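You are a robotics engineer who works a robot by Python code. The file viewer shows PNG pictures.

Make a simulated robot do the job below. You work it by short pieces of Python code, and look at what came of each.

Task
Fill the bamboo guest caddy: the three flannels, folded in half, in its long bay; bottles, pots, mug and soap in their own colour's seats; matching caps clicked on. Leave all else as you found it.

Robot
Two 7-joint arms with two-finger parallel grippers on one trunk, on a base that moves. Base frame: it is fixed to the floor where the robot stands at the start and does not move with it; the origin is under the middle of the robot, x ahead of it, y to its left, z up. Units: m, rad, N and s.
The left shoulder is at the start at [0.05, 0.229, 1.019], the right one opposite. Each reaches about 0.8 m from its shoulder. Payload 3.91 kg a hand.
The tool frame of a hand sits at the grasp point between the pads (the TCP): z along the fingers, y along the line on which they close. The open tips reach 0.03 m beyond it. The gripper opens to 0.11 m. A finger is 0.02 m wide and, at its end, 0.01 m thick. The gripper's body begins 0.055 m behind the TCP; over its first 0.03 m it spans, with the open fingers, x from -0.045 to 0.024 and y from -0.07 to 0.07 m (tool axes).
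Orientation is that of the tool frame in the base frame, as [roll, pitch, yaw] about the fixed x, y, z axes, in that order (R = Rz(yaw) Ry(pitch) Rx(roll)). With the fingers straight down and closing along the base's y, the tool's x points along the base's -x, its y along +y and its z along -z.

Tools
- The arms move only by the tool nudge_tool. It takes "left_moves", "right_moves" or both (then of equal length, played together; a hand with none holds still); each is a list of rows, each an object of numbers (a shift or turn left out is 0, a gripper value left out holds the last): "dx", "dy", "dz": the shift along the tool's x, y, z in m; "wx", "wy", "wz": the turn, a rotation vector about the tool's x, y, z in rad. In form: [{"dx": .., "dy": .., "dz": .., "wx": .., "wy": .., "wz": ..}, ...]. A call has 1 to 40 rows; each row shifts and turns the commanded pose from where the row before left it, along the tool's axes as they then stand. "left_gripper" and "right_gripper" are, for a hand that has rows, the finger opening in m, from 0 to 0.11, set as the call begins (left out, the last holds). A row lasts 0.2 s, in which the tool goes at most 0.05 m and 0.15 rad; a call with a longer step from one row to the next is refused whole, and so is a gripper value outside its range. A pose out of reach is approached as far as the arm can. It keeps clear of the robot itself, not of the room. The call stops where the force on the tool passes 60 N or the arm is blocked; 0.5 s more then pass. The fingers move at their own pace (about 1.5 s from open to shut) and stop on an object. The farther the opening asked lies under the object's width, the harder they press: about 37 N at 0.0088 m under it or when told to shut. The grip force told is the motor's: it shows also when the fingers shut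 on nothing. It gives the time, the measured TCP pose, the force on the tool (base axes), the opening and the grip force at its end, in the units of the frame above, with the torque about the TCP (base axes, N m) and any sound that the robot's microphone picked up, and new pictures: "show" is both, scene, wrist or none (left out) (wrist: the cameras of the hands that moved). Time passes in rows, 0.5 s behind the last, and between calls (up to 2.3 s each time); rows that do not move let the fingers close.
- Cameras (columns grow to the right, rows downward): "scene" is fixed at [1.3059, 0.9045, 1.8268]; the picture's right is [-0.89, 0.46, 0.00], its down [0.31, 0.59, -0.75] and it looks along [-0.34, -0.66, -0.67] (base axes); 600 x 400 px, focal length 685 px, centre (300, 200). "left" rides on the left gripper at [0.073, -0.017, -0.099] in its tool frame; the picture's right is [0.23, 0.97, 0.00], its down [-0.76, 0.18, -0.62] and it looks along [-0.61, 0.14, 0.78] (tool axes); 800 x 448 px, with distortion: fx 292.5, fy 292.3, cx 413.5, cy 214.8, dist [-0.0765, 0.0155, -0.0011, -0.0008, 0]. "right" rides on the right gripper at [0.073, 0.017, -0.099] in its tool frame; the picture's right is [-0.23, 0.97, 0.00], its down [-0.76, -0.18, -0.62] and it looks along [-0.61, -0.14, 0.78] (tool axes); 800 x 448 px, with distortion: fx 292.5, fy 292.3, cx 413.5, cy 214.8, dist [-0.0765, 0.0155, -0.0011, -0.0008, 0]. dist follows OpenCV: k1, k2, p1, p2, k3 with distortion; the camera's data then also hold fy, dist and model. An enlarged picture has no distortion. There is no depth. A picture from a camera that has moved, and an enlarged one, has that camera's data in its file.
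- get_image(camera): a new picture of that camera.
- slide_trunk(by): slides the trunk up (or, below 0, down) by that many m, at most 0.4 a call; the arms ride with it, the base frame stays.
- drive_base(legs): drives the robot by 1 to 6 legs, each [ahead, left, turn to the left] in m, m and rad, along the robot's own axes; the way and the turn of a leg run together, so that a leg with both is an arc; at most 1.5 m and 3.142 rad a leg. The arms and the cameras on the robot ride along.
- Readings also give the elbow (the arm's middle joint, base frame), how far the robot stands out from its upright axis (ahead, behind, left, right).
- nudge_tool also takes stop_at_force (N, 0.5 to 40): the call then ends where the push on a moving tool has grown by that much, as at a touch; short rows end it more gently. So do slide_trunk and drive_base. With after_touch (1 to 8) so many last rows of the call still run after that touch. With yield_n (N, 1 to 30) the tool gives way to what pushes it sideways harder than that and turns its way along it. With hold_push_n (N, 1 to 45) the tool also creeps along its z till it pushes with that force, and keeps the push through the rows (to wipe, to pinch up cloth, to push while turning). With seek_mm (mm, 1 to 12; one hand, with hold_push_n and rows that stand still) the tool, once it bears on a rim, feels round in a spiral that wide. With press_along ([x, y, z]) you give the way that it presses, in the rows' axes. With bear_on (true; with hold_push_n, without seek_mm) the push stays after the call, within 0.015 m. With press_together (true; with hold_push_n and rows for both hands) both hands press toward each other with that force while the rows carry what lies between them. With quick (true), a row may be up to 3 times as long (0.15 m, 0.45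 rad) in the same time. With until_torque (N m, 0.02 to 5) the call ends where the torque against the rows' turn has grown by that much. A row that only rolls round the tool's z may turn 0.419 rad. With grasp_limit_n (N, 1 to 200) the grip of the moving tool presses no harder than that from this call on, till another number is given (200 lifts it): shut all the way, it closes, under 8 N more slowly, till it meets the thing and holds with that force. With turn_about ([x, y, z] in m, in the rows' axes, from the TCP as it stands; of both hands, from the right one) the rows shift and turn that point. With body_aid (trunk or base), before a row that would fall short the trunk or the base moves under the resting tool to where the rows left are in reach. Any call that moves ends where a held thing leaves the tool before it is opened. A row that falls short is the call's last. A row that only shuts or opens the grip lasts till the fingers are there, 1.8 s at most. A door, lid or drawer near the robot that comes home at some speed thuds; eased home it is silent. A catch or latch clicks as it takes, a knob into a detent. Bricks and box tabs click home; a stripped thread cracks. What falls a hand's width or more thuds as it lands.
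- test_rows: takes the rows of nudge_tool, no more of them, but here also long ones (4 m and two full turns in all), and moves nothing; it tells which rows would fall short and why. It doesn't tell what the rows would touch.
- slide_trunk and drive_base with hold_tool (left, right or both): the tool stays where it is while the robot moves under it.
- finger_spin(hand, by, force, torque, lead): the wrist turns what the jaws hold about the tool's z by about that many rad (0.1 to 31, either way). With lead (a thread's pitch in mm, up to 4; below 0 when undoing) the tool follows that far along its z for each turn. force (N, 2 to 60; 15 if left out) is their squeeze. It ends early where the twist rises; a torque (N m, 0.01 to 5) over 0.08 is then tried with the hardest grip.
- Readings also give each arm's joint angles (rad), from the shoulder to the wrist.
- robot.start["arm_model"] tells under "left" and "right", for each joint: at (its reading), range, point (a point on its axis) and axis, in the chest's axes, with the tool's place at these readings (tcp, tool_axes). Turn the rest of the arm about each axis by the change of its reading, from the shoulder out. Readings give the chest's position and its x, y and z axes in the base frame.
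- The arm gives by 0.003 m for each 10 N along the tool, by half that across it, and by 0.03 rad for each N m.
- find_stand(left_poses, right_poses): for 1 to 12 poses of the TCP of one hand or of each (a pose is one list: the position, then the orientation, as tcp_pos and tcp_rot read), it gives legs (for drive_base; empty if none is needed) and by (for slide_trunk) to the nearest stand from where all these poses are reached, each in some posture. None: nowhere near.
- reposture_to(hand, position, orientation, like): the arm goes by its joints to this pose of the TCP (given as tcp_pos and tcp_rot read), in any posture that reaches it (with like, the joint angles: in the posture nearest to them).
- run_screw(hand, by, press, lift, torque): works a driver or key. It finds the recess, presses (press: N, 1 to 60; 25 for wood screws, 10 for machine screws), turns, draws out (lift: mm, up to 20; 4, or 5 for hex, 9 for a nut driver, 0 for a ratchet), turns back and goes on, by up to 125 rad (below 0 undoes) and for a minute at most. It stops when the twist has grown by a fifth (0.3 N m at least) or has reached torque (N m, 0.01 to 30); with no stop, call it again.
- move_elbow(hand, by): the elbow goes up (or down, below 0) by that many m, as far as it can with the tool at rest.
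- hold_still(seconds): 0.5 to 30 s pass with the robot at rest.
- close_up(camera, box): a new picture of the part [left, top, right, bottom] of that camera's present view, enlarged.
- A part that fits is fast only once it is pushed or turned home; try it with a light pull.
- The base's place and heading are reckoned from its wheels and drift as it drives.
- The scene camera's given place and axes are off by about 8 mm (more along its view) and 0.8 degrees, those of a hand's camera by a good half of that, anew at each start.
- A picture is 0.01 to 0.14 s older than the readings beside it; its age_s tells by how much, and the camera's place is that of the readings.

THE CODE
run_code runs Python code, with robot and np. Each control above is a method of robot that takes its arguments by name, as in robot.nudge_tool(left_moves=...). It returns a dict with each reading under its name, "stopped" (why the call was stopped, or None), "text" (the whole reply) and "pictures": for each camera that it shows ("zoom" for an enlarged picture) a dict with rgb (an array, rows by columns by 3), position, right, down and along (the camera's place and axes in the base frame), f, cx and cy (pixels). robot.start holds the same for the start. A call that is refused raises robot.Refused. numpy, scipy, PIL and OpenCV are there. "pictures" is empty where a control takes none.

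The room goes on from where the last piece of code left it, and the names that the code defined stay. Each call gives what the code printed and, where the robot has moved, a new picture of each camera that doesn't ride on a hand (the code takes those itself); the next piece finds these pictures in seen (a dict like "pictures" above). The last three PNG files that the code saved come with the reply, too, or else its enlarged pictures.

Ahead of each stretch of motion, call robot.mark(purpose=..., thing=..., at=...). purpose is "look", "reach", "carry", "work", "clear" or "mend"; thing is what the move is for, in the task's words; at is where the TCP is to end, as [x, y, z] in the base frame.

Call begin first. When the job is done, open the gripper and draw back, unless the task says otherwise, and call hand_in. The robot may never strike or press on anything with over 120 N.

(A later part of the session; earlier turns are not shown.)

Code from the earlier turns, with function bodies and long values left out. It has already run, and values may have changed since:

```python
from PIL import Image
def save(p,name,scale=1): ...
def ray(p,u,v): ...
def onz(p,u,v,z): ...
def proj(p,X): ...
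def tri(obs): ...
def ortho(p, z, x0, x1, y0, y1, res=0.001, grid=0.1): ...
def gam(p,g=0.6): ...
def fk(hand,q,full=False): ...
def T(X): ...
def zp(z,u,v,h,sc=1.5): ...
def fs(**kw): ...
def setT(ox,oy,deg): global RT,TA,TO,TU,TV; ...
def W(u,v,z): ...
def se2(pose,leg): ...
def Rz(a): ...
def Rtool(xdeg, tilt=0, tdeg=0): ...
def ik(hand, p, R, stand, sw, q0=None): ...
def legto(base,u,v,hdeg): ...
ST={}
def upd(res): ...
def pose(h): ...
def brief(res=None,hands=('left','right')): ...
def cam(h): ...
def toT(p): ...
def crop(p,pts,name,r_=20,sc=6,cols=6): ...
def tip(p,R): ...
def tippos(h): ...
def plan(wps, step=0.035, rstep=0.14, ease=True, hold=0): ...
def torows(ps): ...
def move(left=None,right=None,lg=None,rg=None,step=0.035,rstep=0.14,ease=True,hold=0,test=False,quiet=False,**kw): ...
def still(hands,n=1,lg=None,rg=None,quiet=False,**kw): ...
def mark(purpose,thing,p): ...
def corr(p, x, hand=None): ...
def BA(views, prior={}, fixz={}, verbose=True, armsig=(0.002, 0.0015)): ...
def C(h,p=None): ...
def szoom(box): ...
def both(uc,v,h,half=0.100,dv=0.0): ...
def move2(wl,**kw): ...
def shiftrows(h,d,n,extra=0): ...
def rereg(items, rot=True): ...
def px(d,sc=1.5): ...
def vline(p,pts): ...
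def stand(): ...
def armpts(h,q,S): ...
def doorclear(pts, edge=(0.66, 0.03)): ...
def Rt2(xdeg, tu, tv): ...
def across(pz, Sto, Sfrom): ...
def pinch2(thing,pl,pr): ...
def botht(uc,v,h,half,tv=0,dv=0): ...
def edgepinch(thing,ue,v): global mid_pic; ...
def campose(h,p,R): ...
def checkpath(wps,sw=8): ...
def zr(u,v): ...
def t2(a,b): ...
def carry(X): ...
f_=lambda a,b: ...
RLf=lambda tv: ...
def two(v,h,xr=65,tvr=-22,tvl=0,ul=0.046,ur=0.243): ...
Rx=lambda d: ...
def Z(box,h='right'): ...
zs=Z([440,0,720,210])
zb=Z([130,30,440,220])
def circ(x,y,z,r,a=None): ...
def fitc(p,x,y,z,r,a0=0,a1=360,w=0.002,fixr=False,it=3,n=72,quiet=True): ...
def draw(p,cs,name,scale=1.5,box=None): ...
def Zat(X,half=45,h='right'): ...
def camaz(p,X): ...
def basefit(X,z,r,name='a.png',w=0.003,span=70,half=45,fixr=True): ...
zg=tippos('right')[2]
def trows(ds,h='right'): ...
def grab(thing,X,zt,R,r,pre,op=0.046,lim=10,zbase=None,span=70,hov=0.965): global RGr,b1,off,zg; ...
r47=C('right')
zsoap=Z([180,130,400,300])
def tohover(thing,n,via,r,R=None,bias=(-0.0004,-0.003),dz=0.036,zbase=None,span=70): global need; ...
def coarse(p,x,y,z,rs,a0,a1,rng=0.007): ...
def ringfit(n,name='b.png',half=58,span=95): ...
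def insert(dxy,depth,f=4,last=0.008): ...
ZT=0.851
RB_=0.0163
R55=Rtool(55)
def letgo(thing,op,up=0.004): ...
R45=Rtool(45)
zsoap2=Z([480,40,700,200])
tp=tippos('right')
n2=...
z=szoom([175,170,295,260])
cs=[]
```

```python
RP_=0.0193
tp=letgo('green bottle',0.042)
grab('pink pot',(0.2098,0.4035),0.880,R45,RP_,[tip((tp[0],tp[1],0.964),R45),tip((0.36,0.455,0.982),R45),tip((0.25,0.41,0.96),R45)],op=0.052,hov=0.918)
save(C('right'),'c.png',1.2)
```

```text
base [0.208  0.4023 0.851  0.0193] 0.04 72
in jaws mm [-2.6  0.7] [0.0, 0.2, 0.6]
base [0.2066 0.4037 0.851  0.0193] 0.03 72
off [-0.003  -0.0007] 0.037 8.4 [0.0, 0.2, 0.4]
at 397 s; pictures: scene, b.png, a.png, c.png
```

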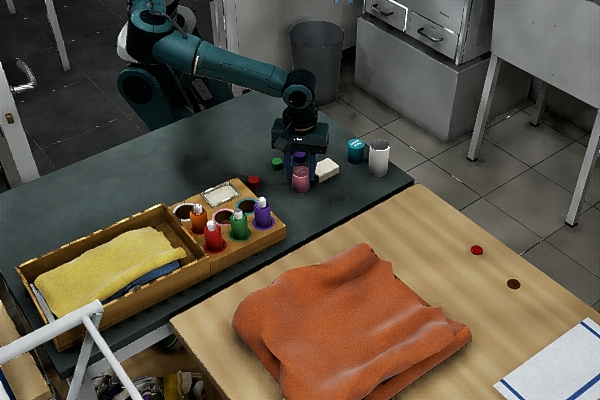

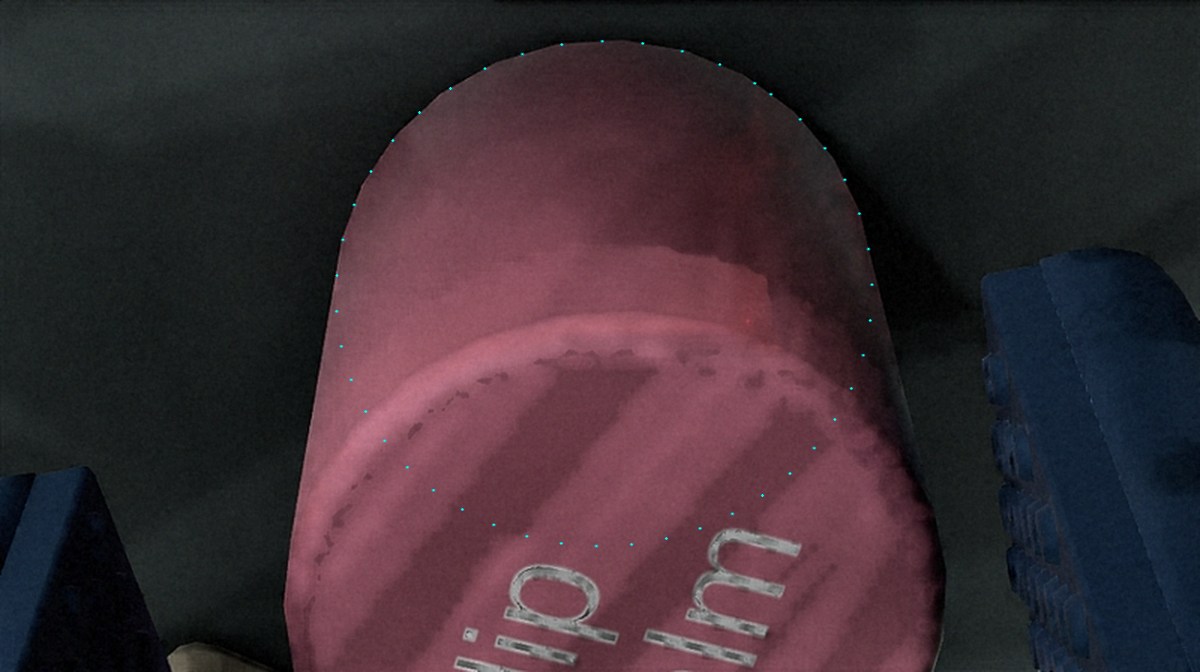

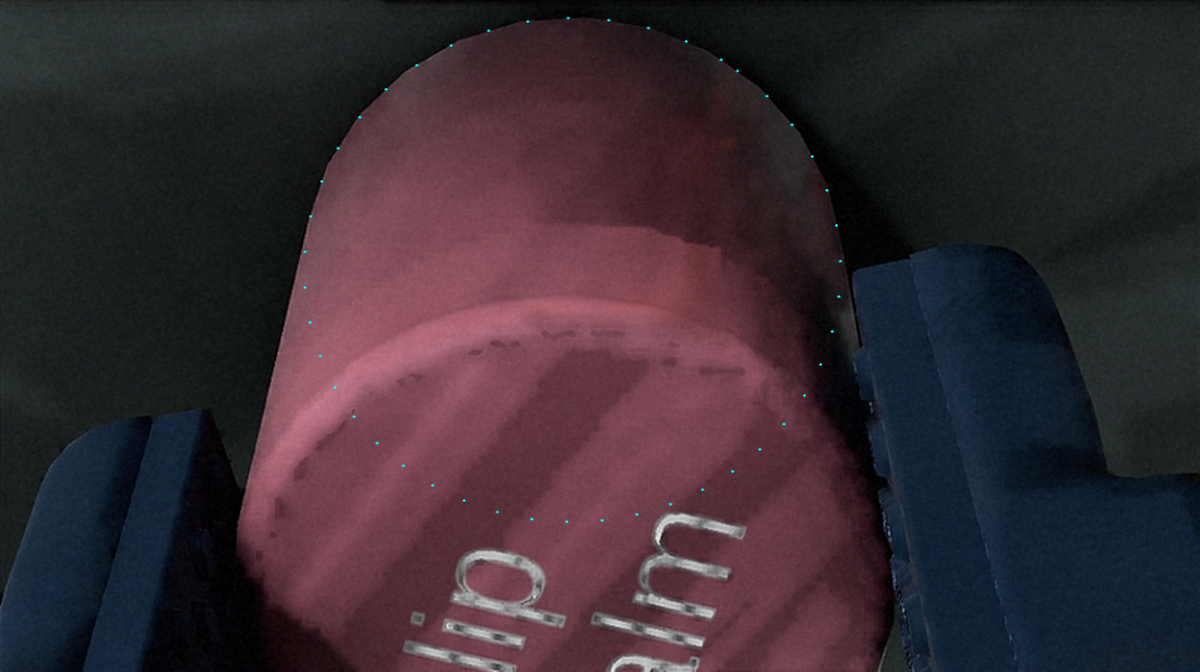

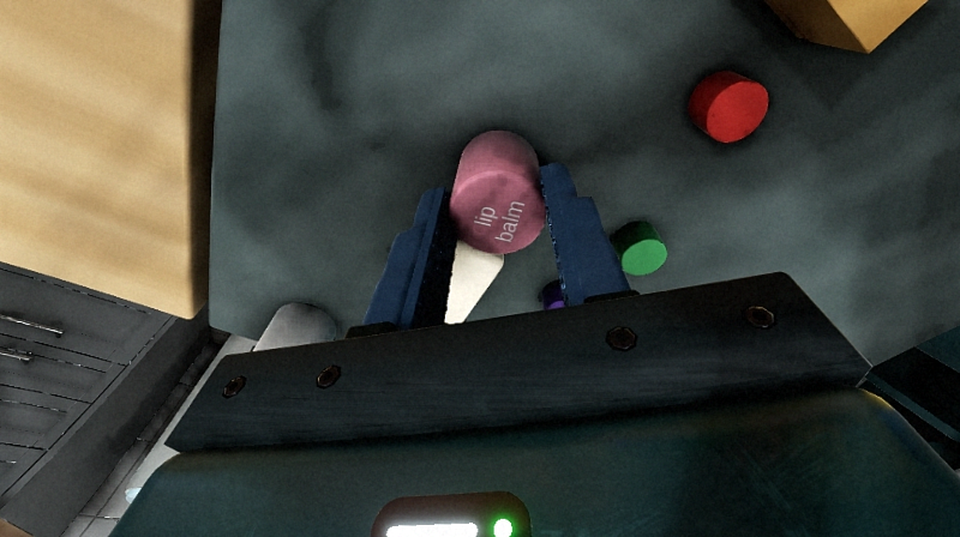

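```python
zcr=Z([540,30,700,130])
tp=tippos('right')
n1,n2=tohover('pink pot','pink',[tip((tp[0]+0.003,tp[1],zg+0.03),R45),tip((0.29,0.405,zg+0.08),R45),tip((0.385,0.412,zg+0.088),R45)],RP_,bias=(-0.005,0.0015),dz=0.038)
```

```text
[0.4075 0.4235 0.918 ] [-0.3, 0.2, 0.0] 0.037 [1.332, 1.593, -1.588, 1.182, -1.475, 1.335, 1.14]
ring [0.4049 0.422  0.883  0.0261] 0.04 72 shift mm [-4.7  1.3]
base [0.4045 0.4229 0.8894 0.0193] 0.04 72
need mm [ 0.39 -0.77] [ 0.39 -0.83]
at 400 s; pictures: scene, b.png, a.png
```

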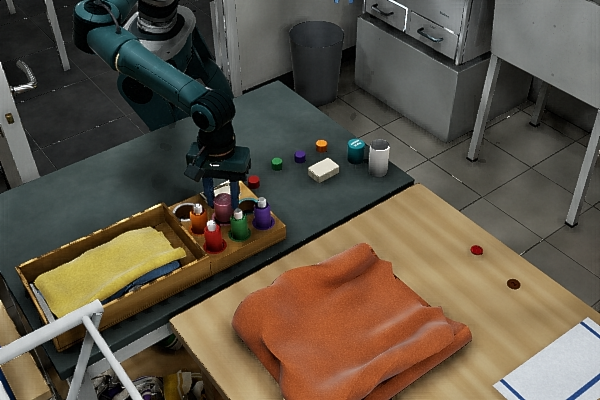

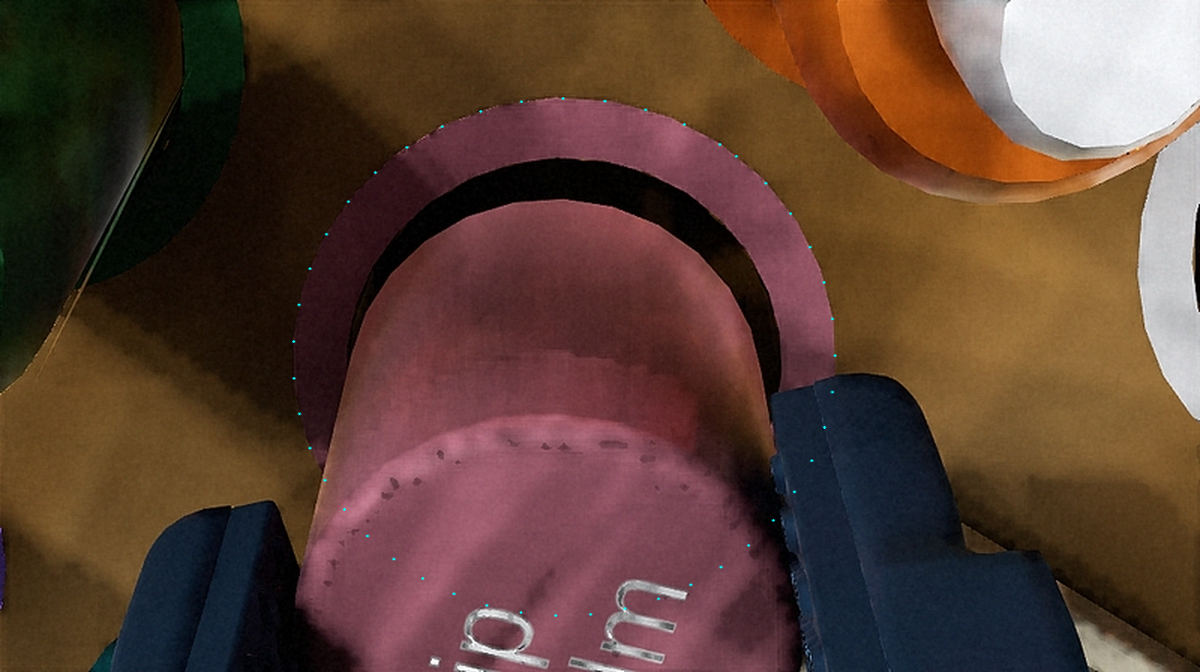

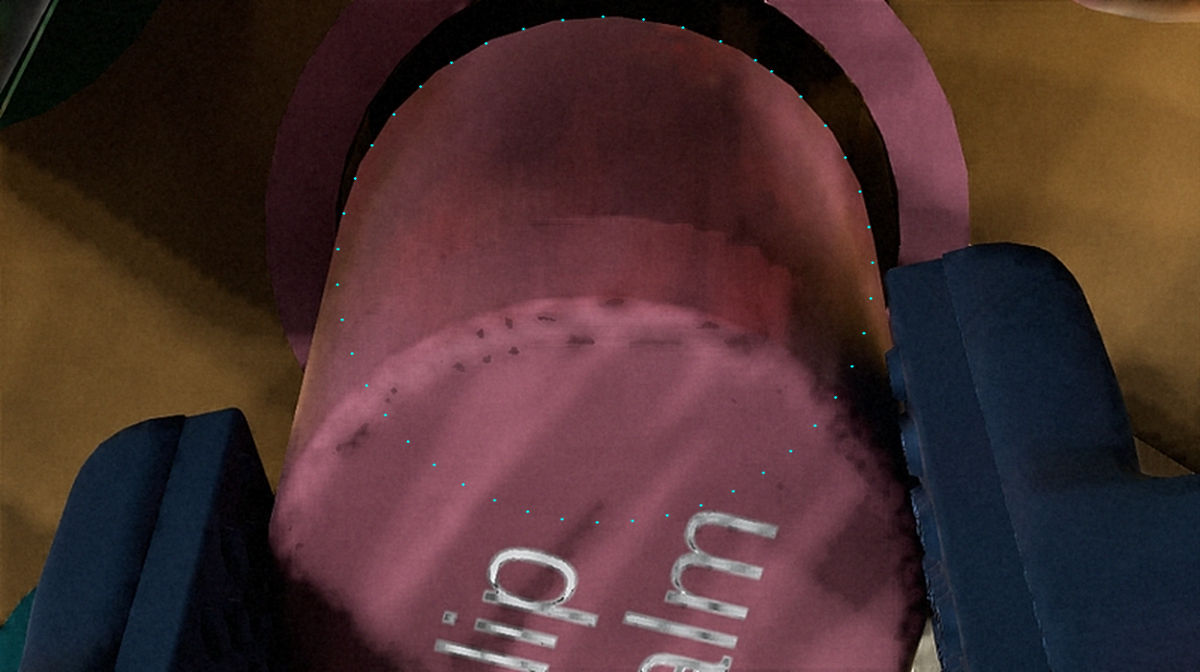

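```python
res=insert(n2,0.034)
z=szoom([175,170,295,260]);save(z,'b.png',1.5)
zd=Z([400,180,700,400]);save(C('right'),'c.png',1.2)
Image.fromarray(ortho(gam(zs,0.8),0.888,0.32,0.44,0.31,0.42,0.00015,0.01)).save('a.png')
```

```text
stopped in row 11 (right hand) [0.4077 0.422  0.8876] [-0.4, 0.1, 0.5] 0.037 rise 0.008
at 403 s; pictures: scene, b.png, c.png, a.png
```

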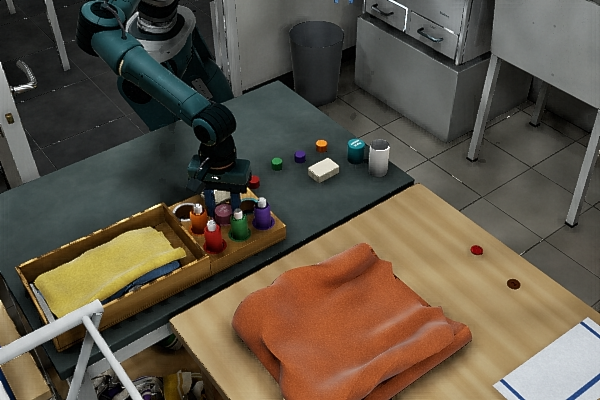

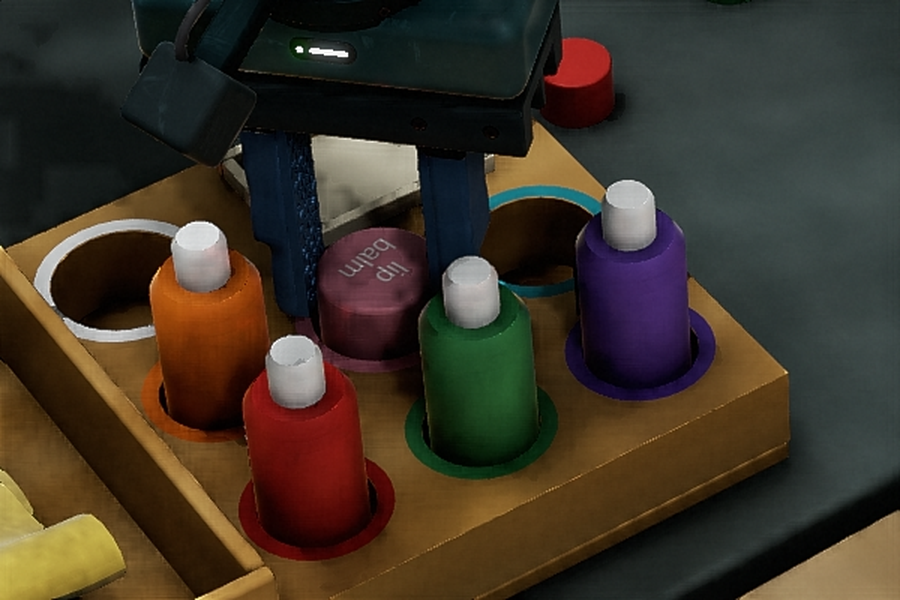

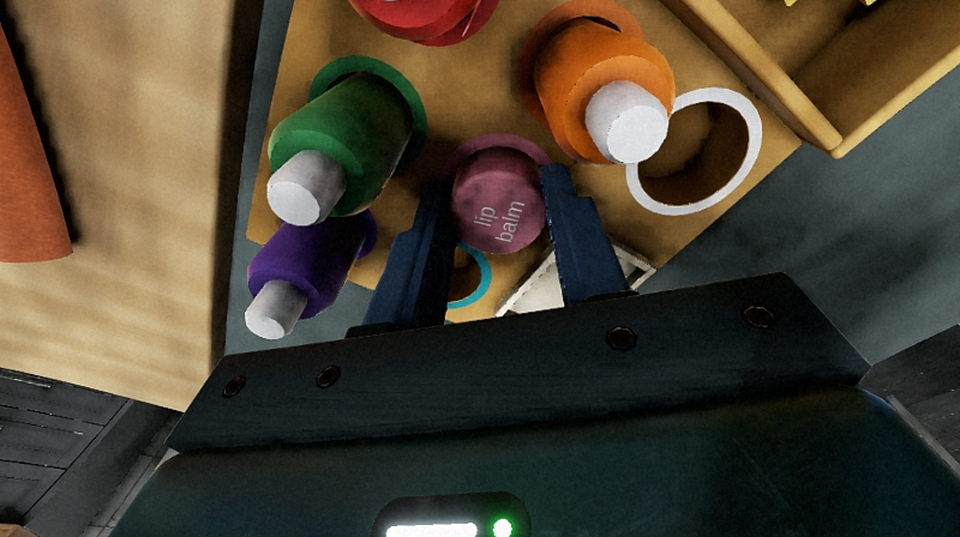

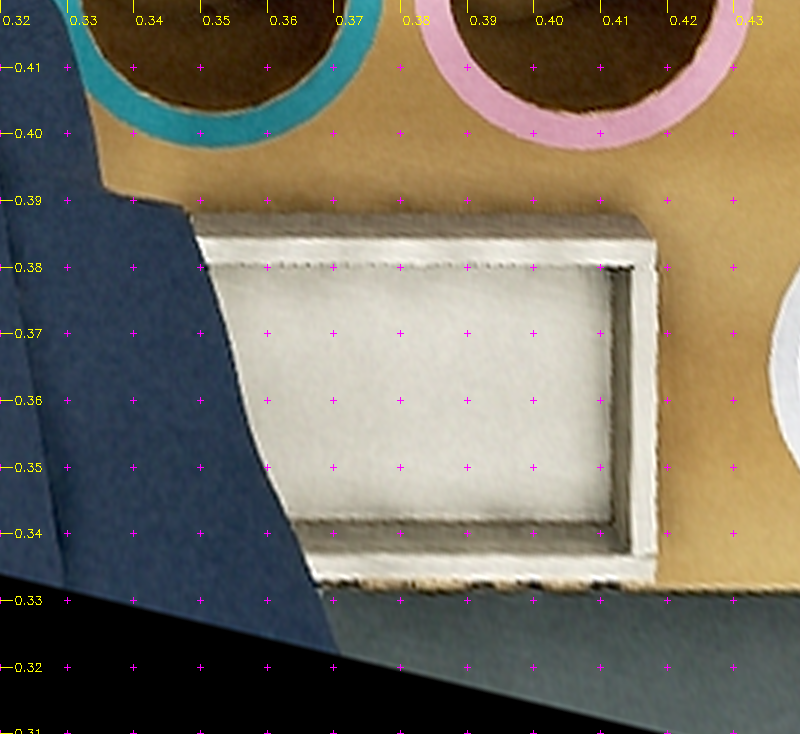

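```python
X=onz(r47,125/1.2,232/1.2,0.896);az=camaz(r47,X);tt=fitc(r47,X[0],X[1],0.896,0.019,az+100,az+260,w=0.003,fixr=True);print(X,tt)
Xt=(0.0522,0.398) if np.hypot(tt[0][0]-0.052,tt[0][1]-0.398)>0.005 else tuple((tt[0][:2]+[0.052,0.398])/2);print(Xt)
tp=letgo('pink pot',0.047)
grab('teal pot',Xt,0.880,R55,RP_,[tip((tp[0],tp[1],0.955),R45),tip((0.34,0.408,0.975),R45),tip((0.11,0.40,0.965),Rtool(52))],op=0.054,hov=0.925)
save(C('right'),'c.png',1.2)
```

```text
[0.0509 0.3969 0.896 ] (array([0.0535, 0.3962, 0.896 , 0.019 ]), 0.00022572758670126418, 72)
(np.float64(0.052751804193113795), np.float64(0.39709424403148186))
base [0.0499 0.3949 0.851  0.0193] 0.04 72
in jaws mm [-4.2 -1.3] [-0.1, 0.3, 0.4]
base [0.0493 0.3954 0.851  0.0193] 0.04 72
off [-0.0037 -0.002 ] 0.037 9.9 [0.2, 0.1, 0.3]
at 411 s; pictures: scene, b.png, a.png, c.png
```

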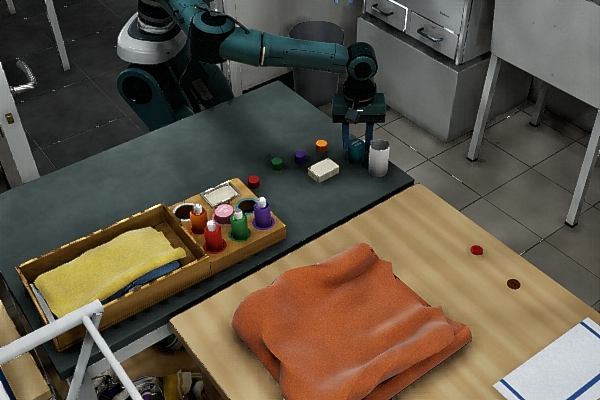

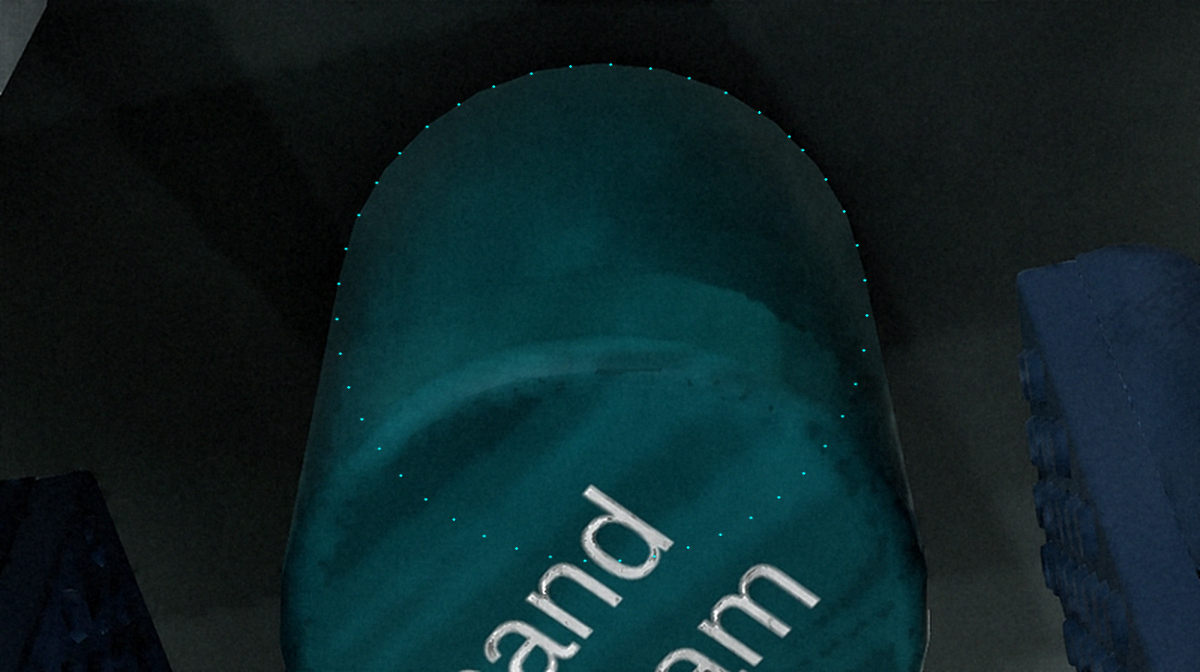

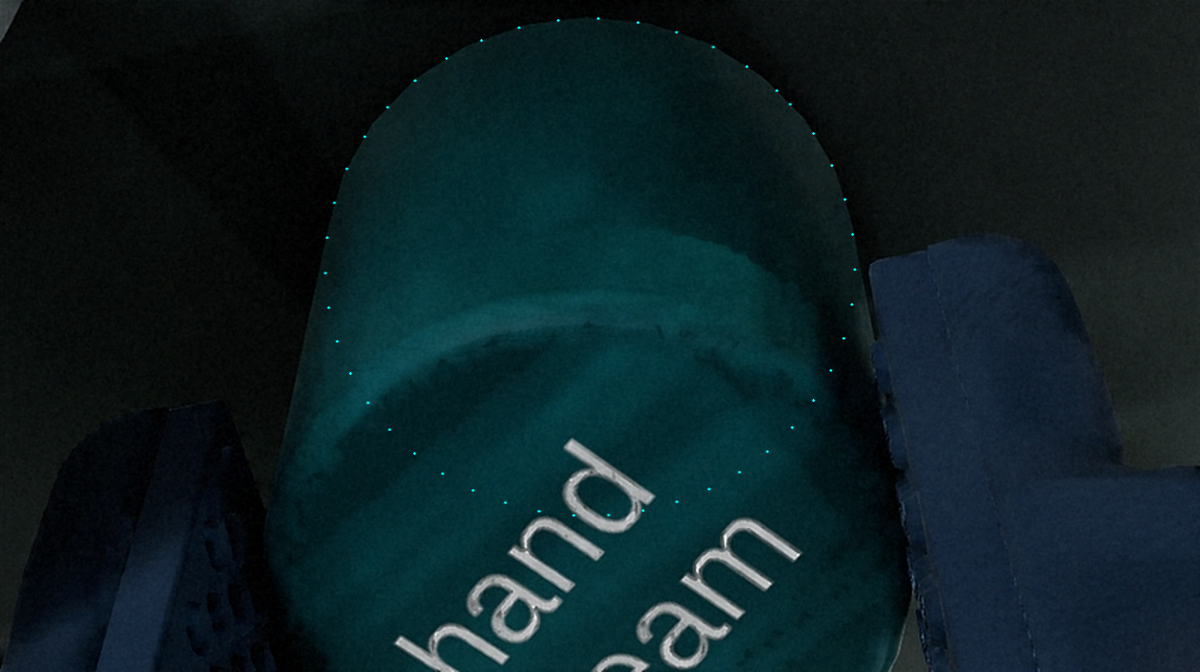

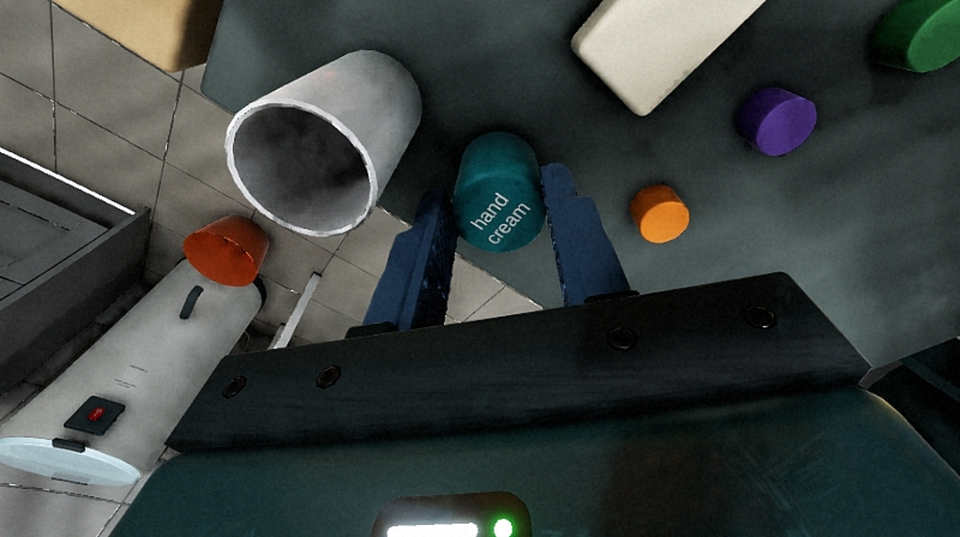

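```python
MUG=basefit((0.037,0.459),ZT,0.0212,'c.png',w=0.003,span=65,half=55,fixr=False);r48=C('right');zcap=Z([480,40,800,230])
tp=tippos('right')
n1,n2=tohover('teal pot','teal',[tip((tp[0]+0.003,tp[1],zg+0.03),R55),tip((0.14,0.40,zg+0.07),Rtool(52)),tip((0.30,0.412,zg+0.085),Rtool(46)),tip((0.345,0.42,zg+0.08),R45)],RP_,R=R45,bias=(-0.0035,0.0012),dz=0.038)
```

```text
base [0.0364 0.4588 0.851  0.0213] 0.05 72
[0.3541 0.4223 0.918 ] [-0.1, 0.2, -0.1] 0.037 [1.255, 1.532, -1.471, 1.248, -1.508, 1.361, 1.269]
ring [0.35   0.4217 0.883  0.026 ] 0.04 72 shift mm [-3.2  0.7]
base [0.3499 0.4209 0.8876 0.0193] 0.04 72
need mm [-0.16  0.75] [0.04 0.85]
at 415 s; pictures: scene, c.png, b.png, a.png
```

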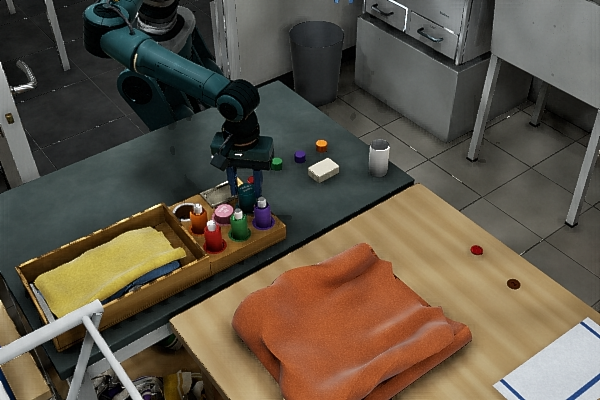

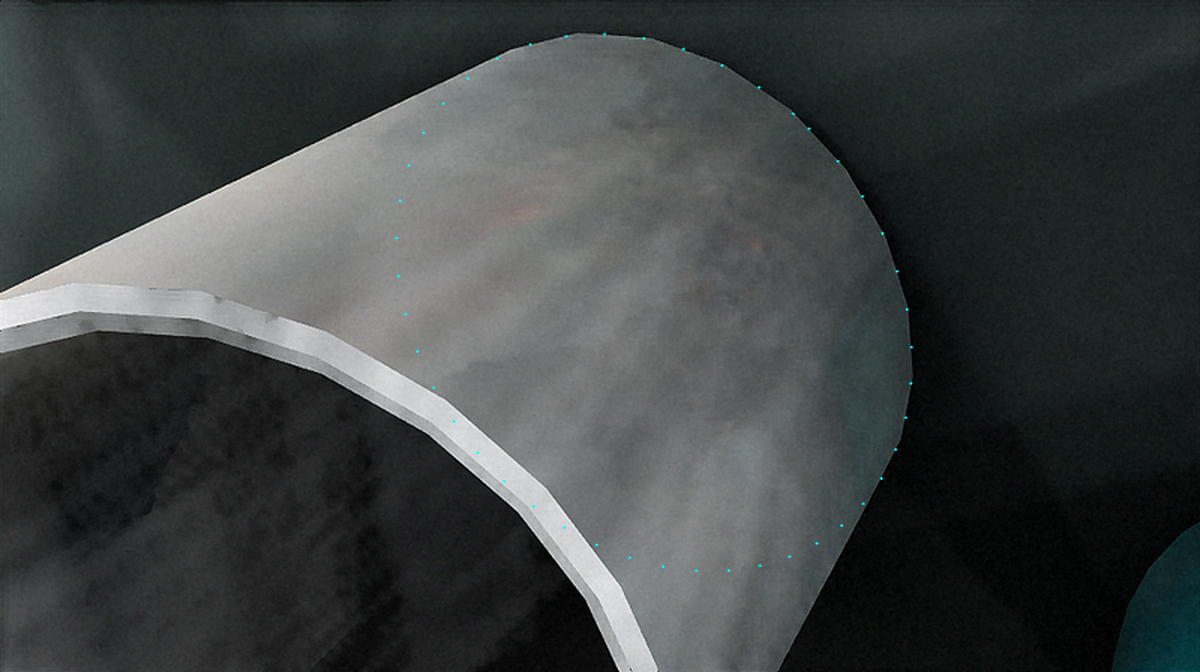

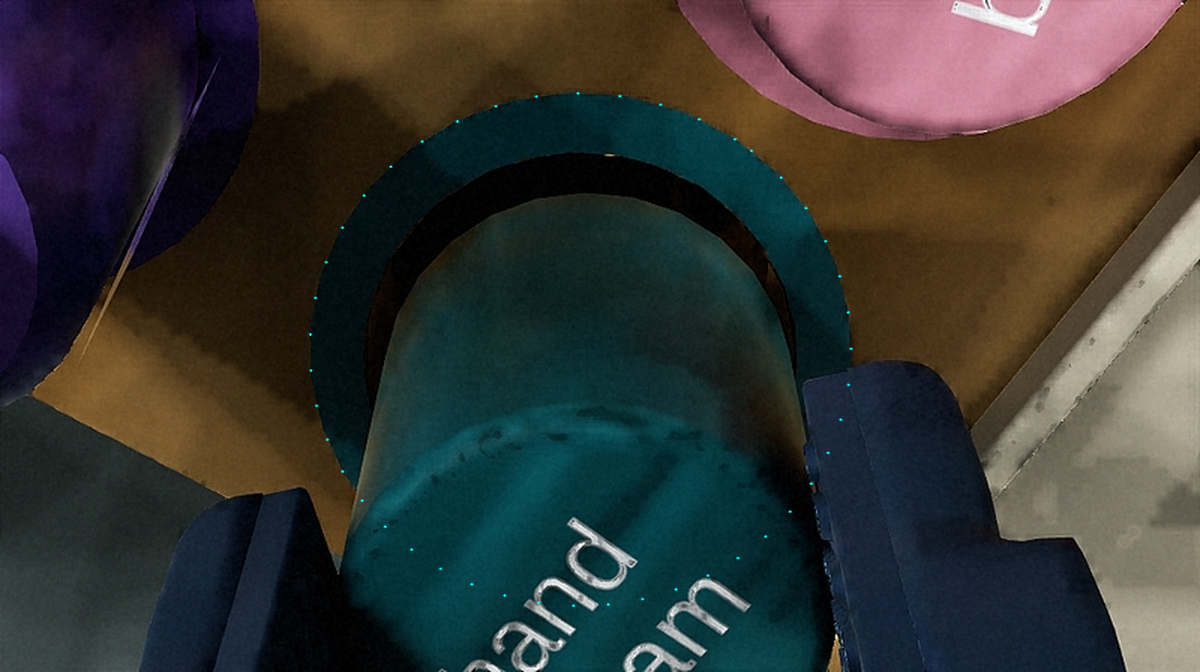

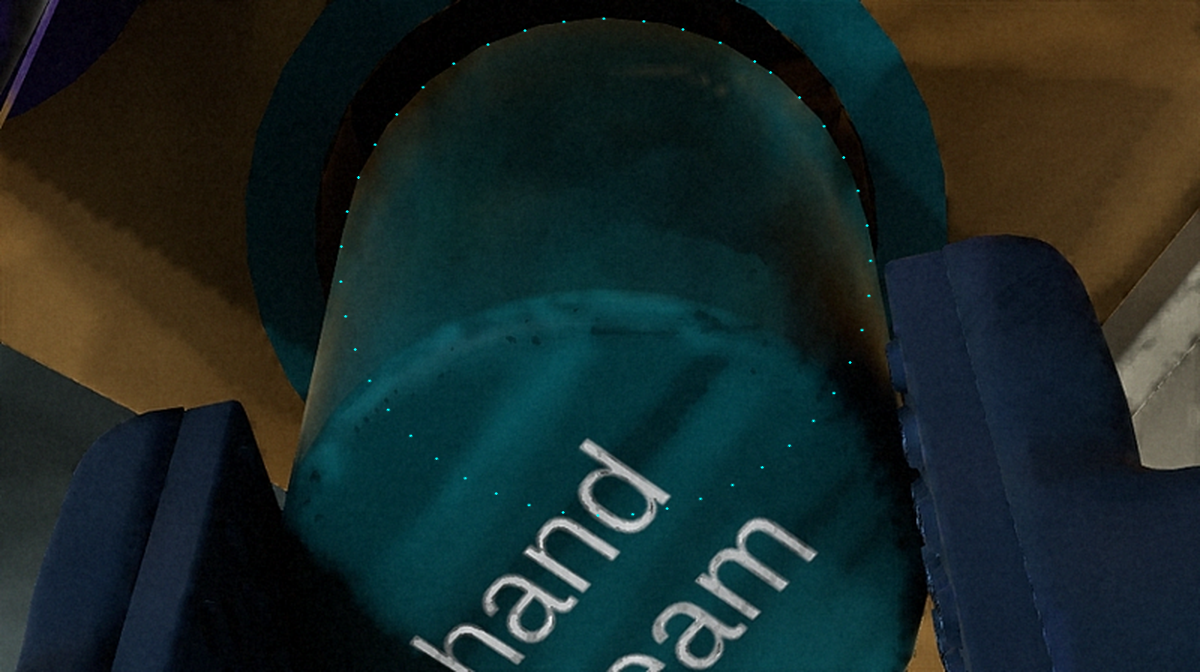

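```python
res=insert(n2,0.033)
rise=tippos('right')[2]-zg
if not 0.005<rise<0.0105: raise RuntimeError('not on the floor')
z=szoom([175,170,295,260]);save(z,'c.png',1.5)
RGr=R45;tp=letgo('teal pot',0.046)
RM_=0.0213
grab('mug',(0.0368,0.4578),0.903,R45,RM_,[tip((tp[0],tp[1],0.955),R45),tip((0.29,0.418,0.975),R45),tip((0.10,0.447,0.975),R45)],op=0.058,hov=0.948)
```

```text
stopped in row 10 (right hand) [0.3534 0.4229 0.8896] [-0.1, 0.2, 0.9] 0.037 rise 0.0082
base [0.0374 0.4581 0.851  0.0213] 0.05 53
in jaws mm [ 0.6 -0.6] [-0.2, 0.1, 0.4]
base [0.0372 0.4582 0.851  0.0213] 0.04 72
off [-0.0004  0.0011] 0.041 9.8 [0.0, 0.3, 0.2]
at 425 s; pictures: scene, c.png, b.png, a.png
```

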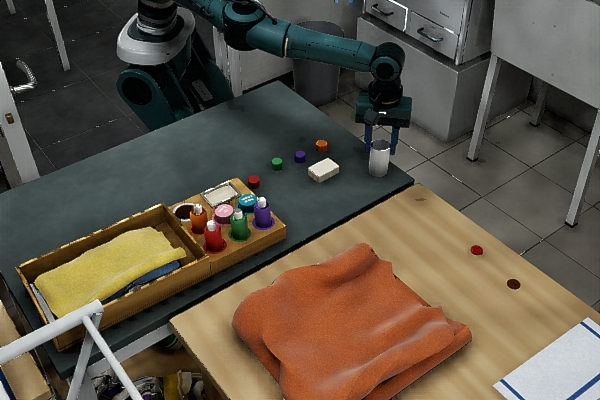

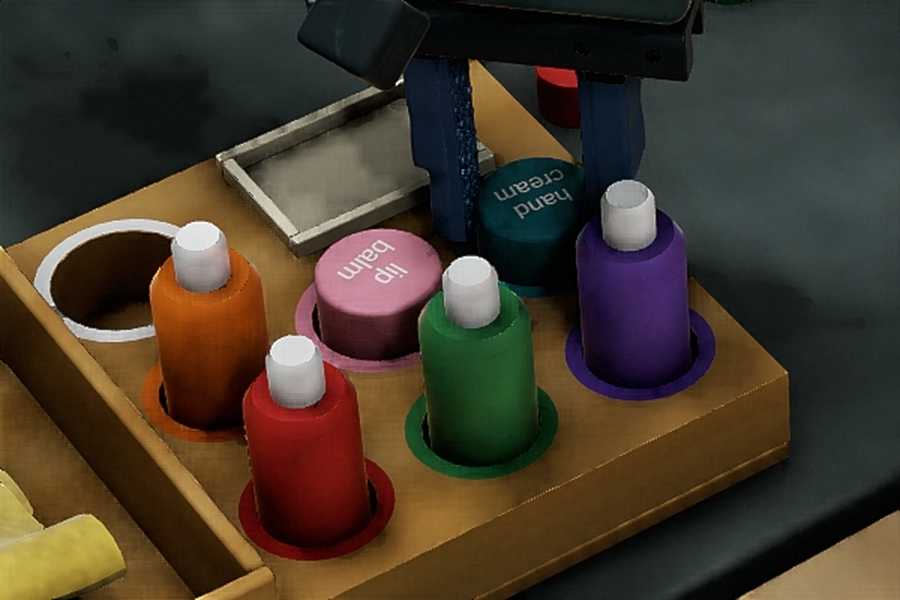

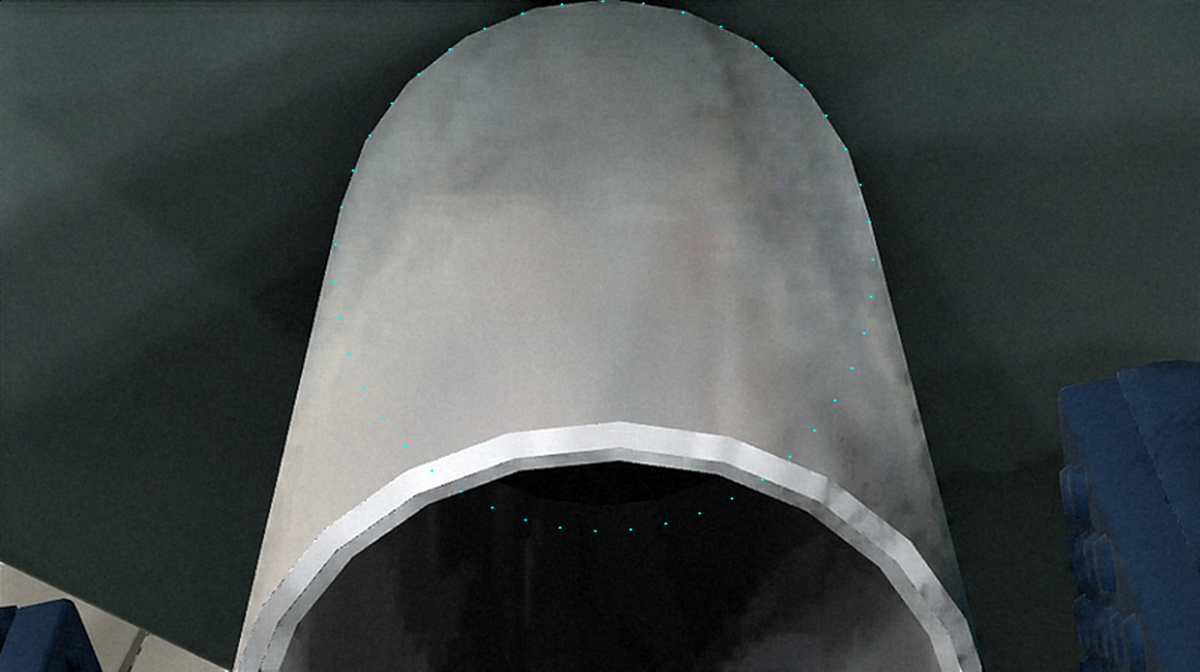

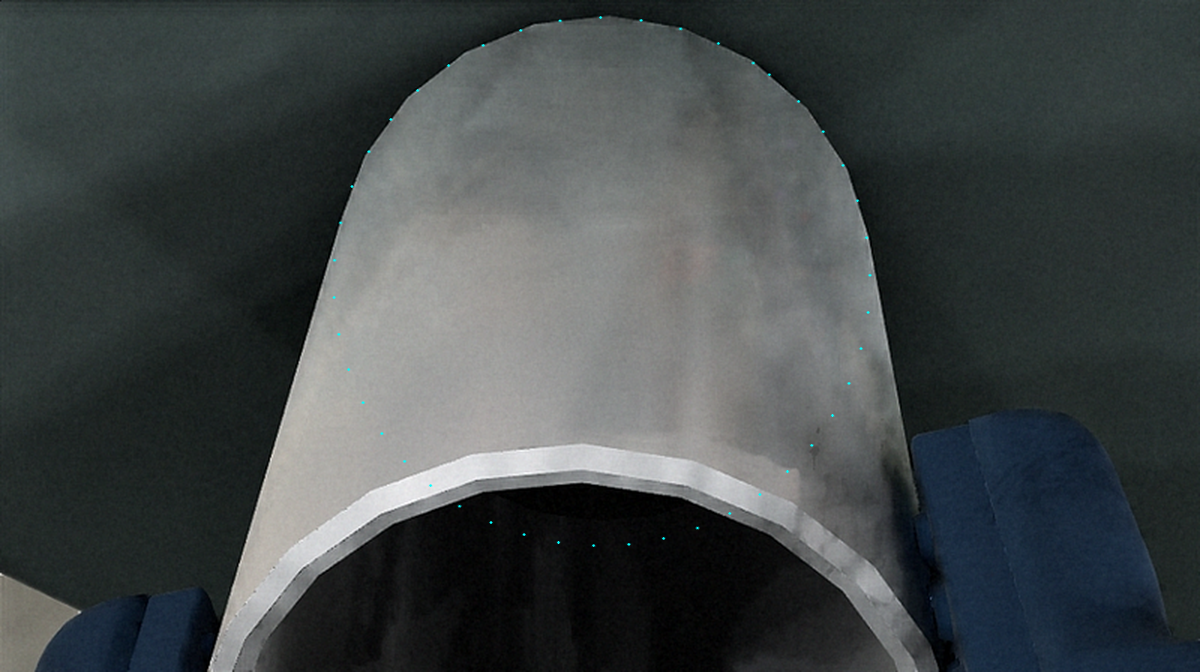

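```python
zsoap3=Z([500,20,760,200])
tp=tippos('right')
via=[tip((tp[0]+0.003,tp[1]-0.001,zg+0.03),R45),tip((0.14,0.42,zg+0.065),R45),tip((0.32,0.367,zg+0.08),R45),tip((0.43,0.362,zg+0.078),R45)]
cl=checkpath(via+[tip((0.461,0.363,zg+0.04),R45)]);print(cl)
if min(cl)<0.11: raise RuntimeError('door')
n1,n2=tohover('mug','white',via,RM_,bias=(-0.006,0.003),dz=0.038)
print('door',doorclear(armpts('right',ST['right_joint angles'],stand()),(0.657,0.012)))
```

```text
[np.float64(0.375), np.float64(0.375), np.float64(0.35), np.float64(0.306), np.float64(0.251), np.float64(0.194), np.float64(0.155), np.float64(0.135), np.float64(0.133)]
[0.4604 0.3636 0.9401] [0.0, 0.1, 0.1] 0.041 [1.223, 1.857, -1.494, 1.421, -1.431, 1.339, 1.114]
ring [0.4609 0.3648 0.883  0.0278] 0.04 72 shift mm [-5.2  3.4]
base [0.4598 0.3642 0.8885 0.0213] 0.04 72
need mm [0.91 0.09] [1.07 0.59]
door 0.13919337121535974
at 430 s; pictures: scene, b.png, a.png
```

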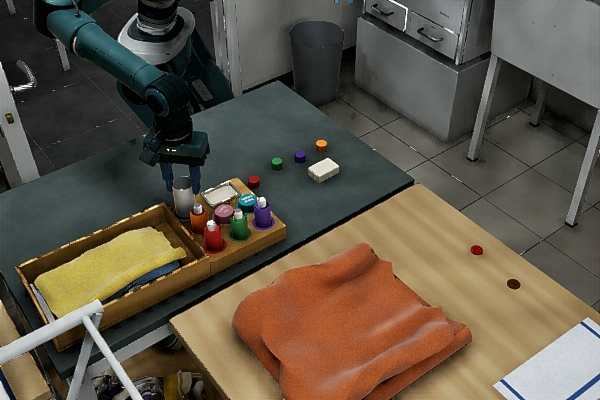

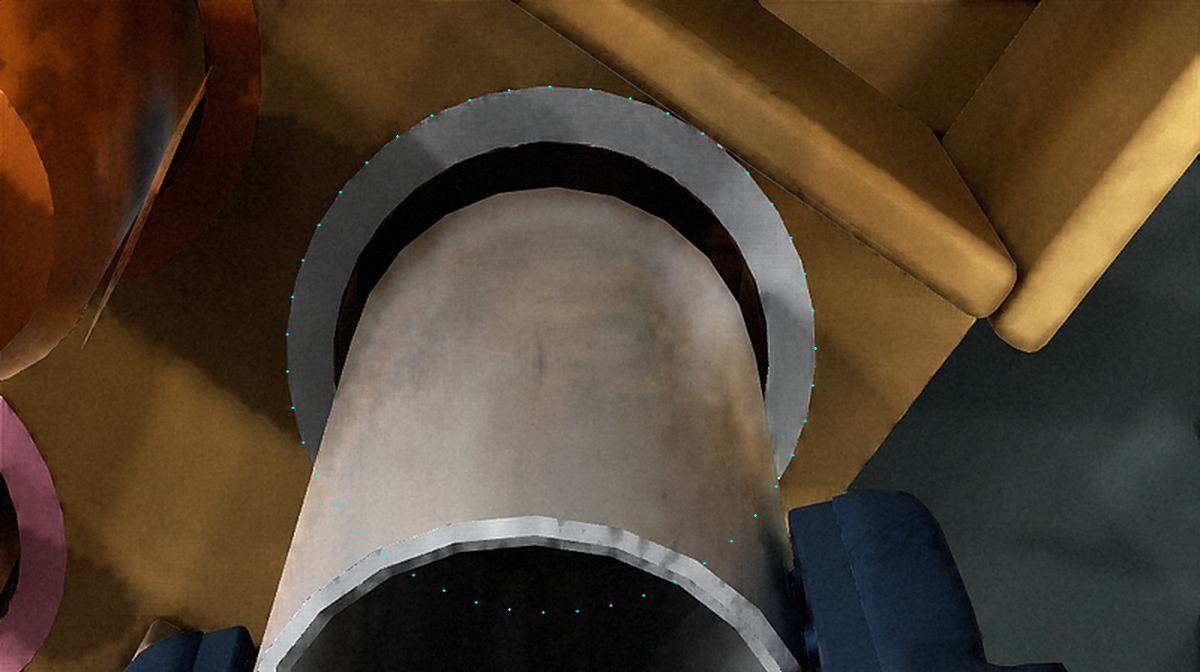

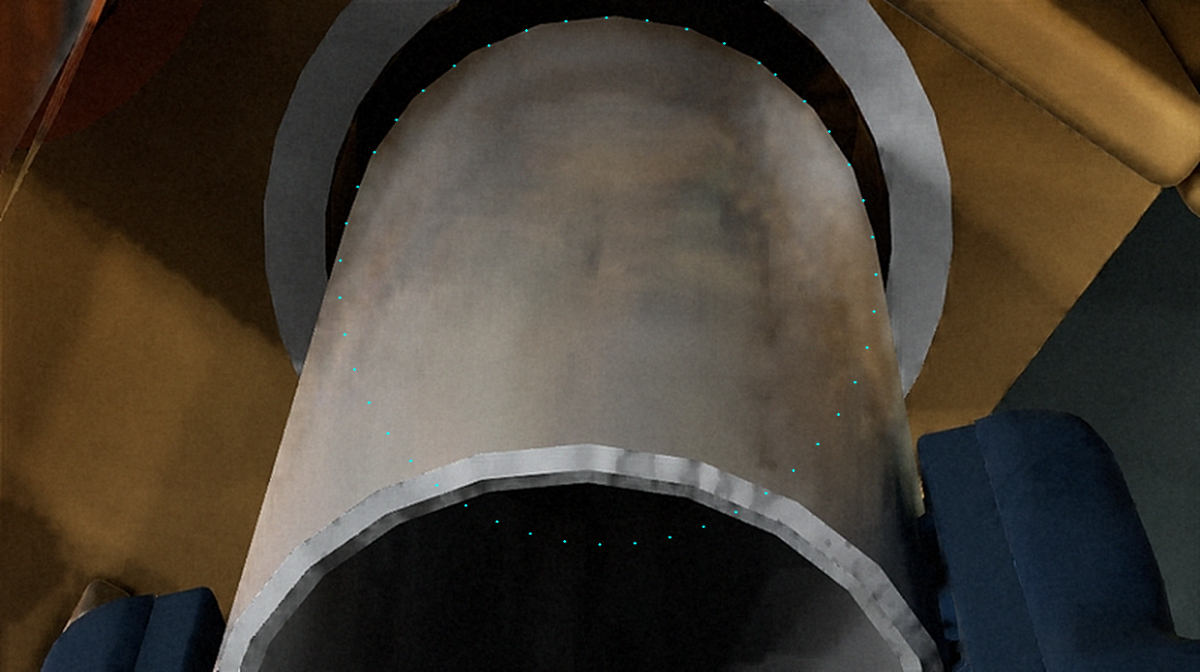

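```python
res=insert((0.001,0.0005),0.034)
z=szoom([165,165,285,255]);save(z,'b.png',1.5)
Image.fromarray(np.vstack([np.hstack([ortho(p,0.869,0.09,0.19,0.36,0.44,0.0002,0.01) for p in(zsoap,zsoap2,zsoap3)])])).save('a.png')
for p in(zsoap,zsoap2,zsoap3): print(p['position'])
```

```text
stopped in row 11 (right hand) [0.4613 0.3635 0.911 ] [0.5, 0.3, 0.3] 0.0408 rise 0.0084
[0.1933 0.5568 1.0342]
[0.1515 0.5113 1.0334]
[0.0963 0.4956 1.0354]
at 432 s; pictures: scene, b.png, a.png
```

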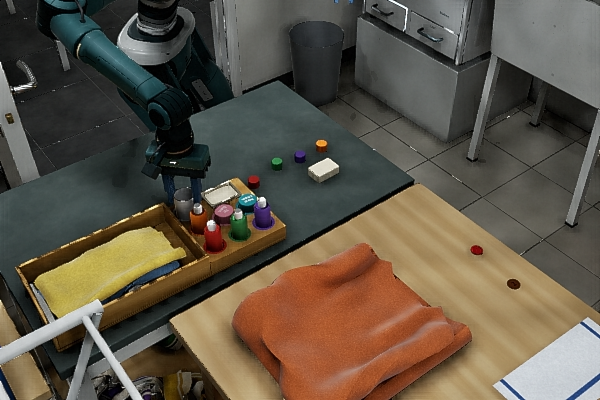

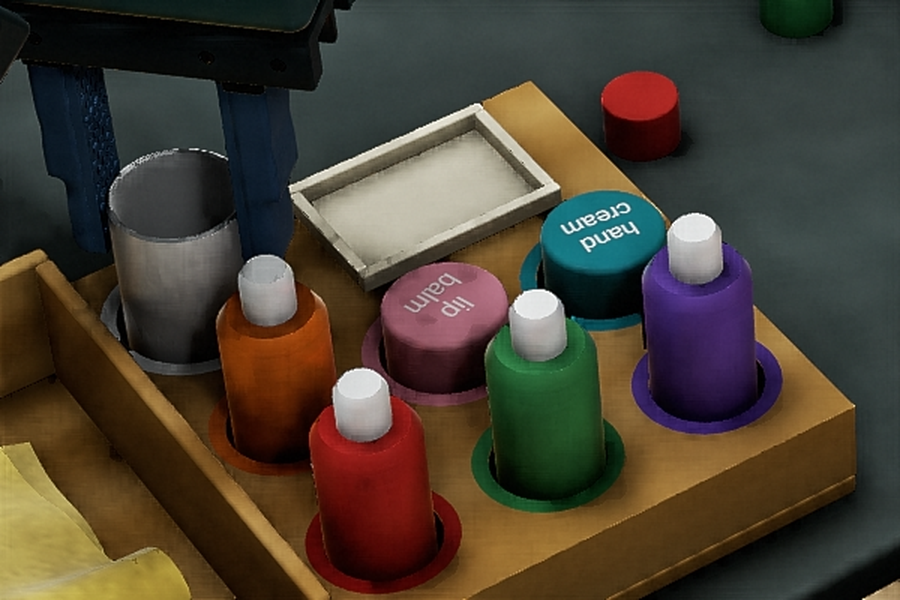

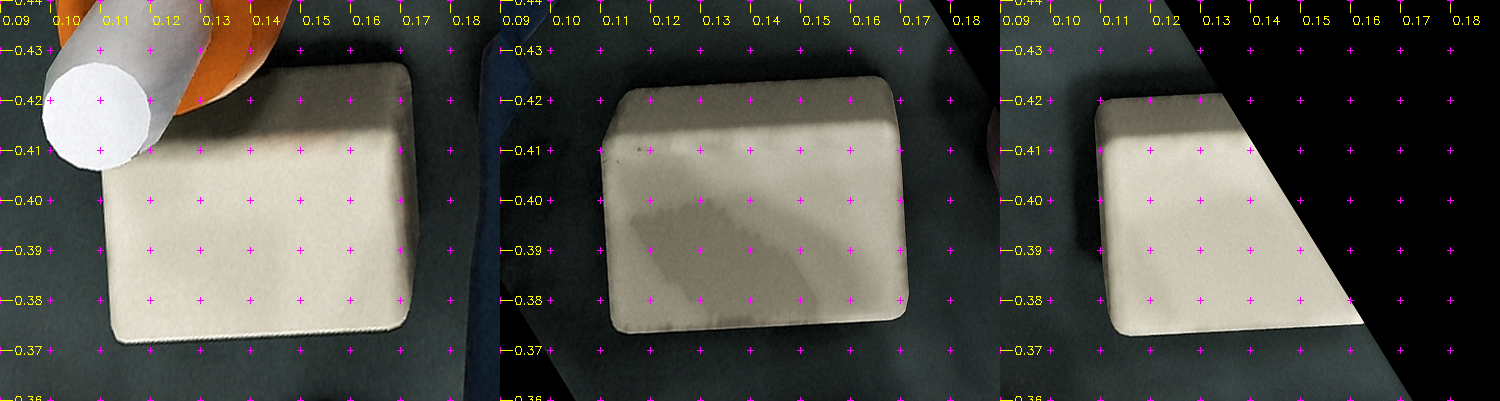

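```python
tp=letgo('mug',0.052)
R93=Rtool(93);X=(0.1412,0.3945)
mark('reach','soap',tip((X[0],X[1],0.859),R93)[0])
move(right=[tip((tp[0],tp[1],0.948),R45),tip((0.40,0.36,0.968),Rtool(52)),tip((0.20,0.385,0.945),Rtool(85)),tip((X[0],X[1],0.895),R93)],step=0.025,rg=0.052,quiet=True) if False else None
move(right=[tip((tp[0],tp[1],0.95),R45)],step=0.02,quiet=True,ease=False) if False else None
wr=[tip((tp[0],tp[1],0.948),R45),tip((0.40,0.36,0.968),Rtool(52)),tip((0.20,0.385,0.945),Rtool(85)),tip((X[0],X[1],0.892),R93)]
move(right=wr,step=0.025,quiet=True)
p=Zat([X[0],X[1],0.865],70);print(tippos('right'))
Image.fromarray(ortho(p,0.870,0.09,0.19,0.36,0.44,0.0001,0.01)).save('a.png')
```

```text
[0.1414 0.3932 0.8914]
at 437 s; pictures: scene, a.png
```

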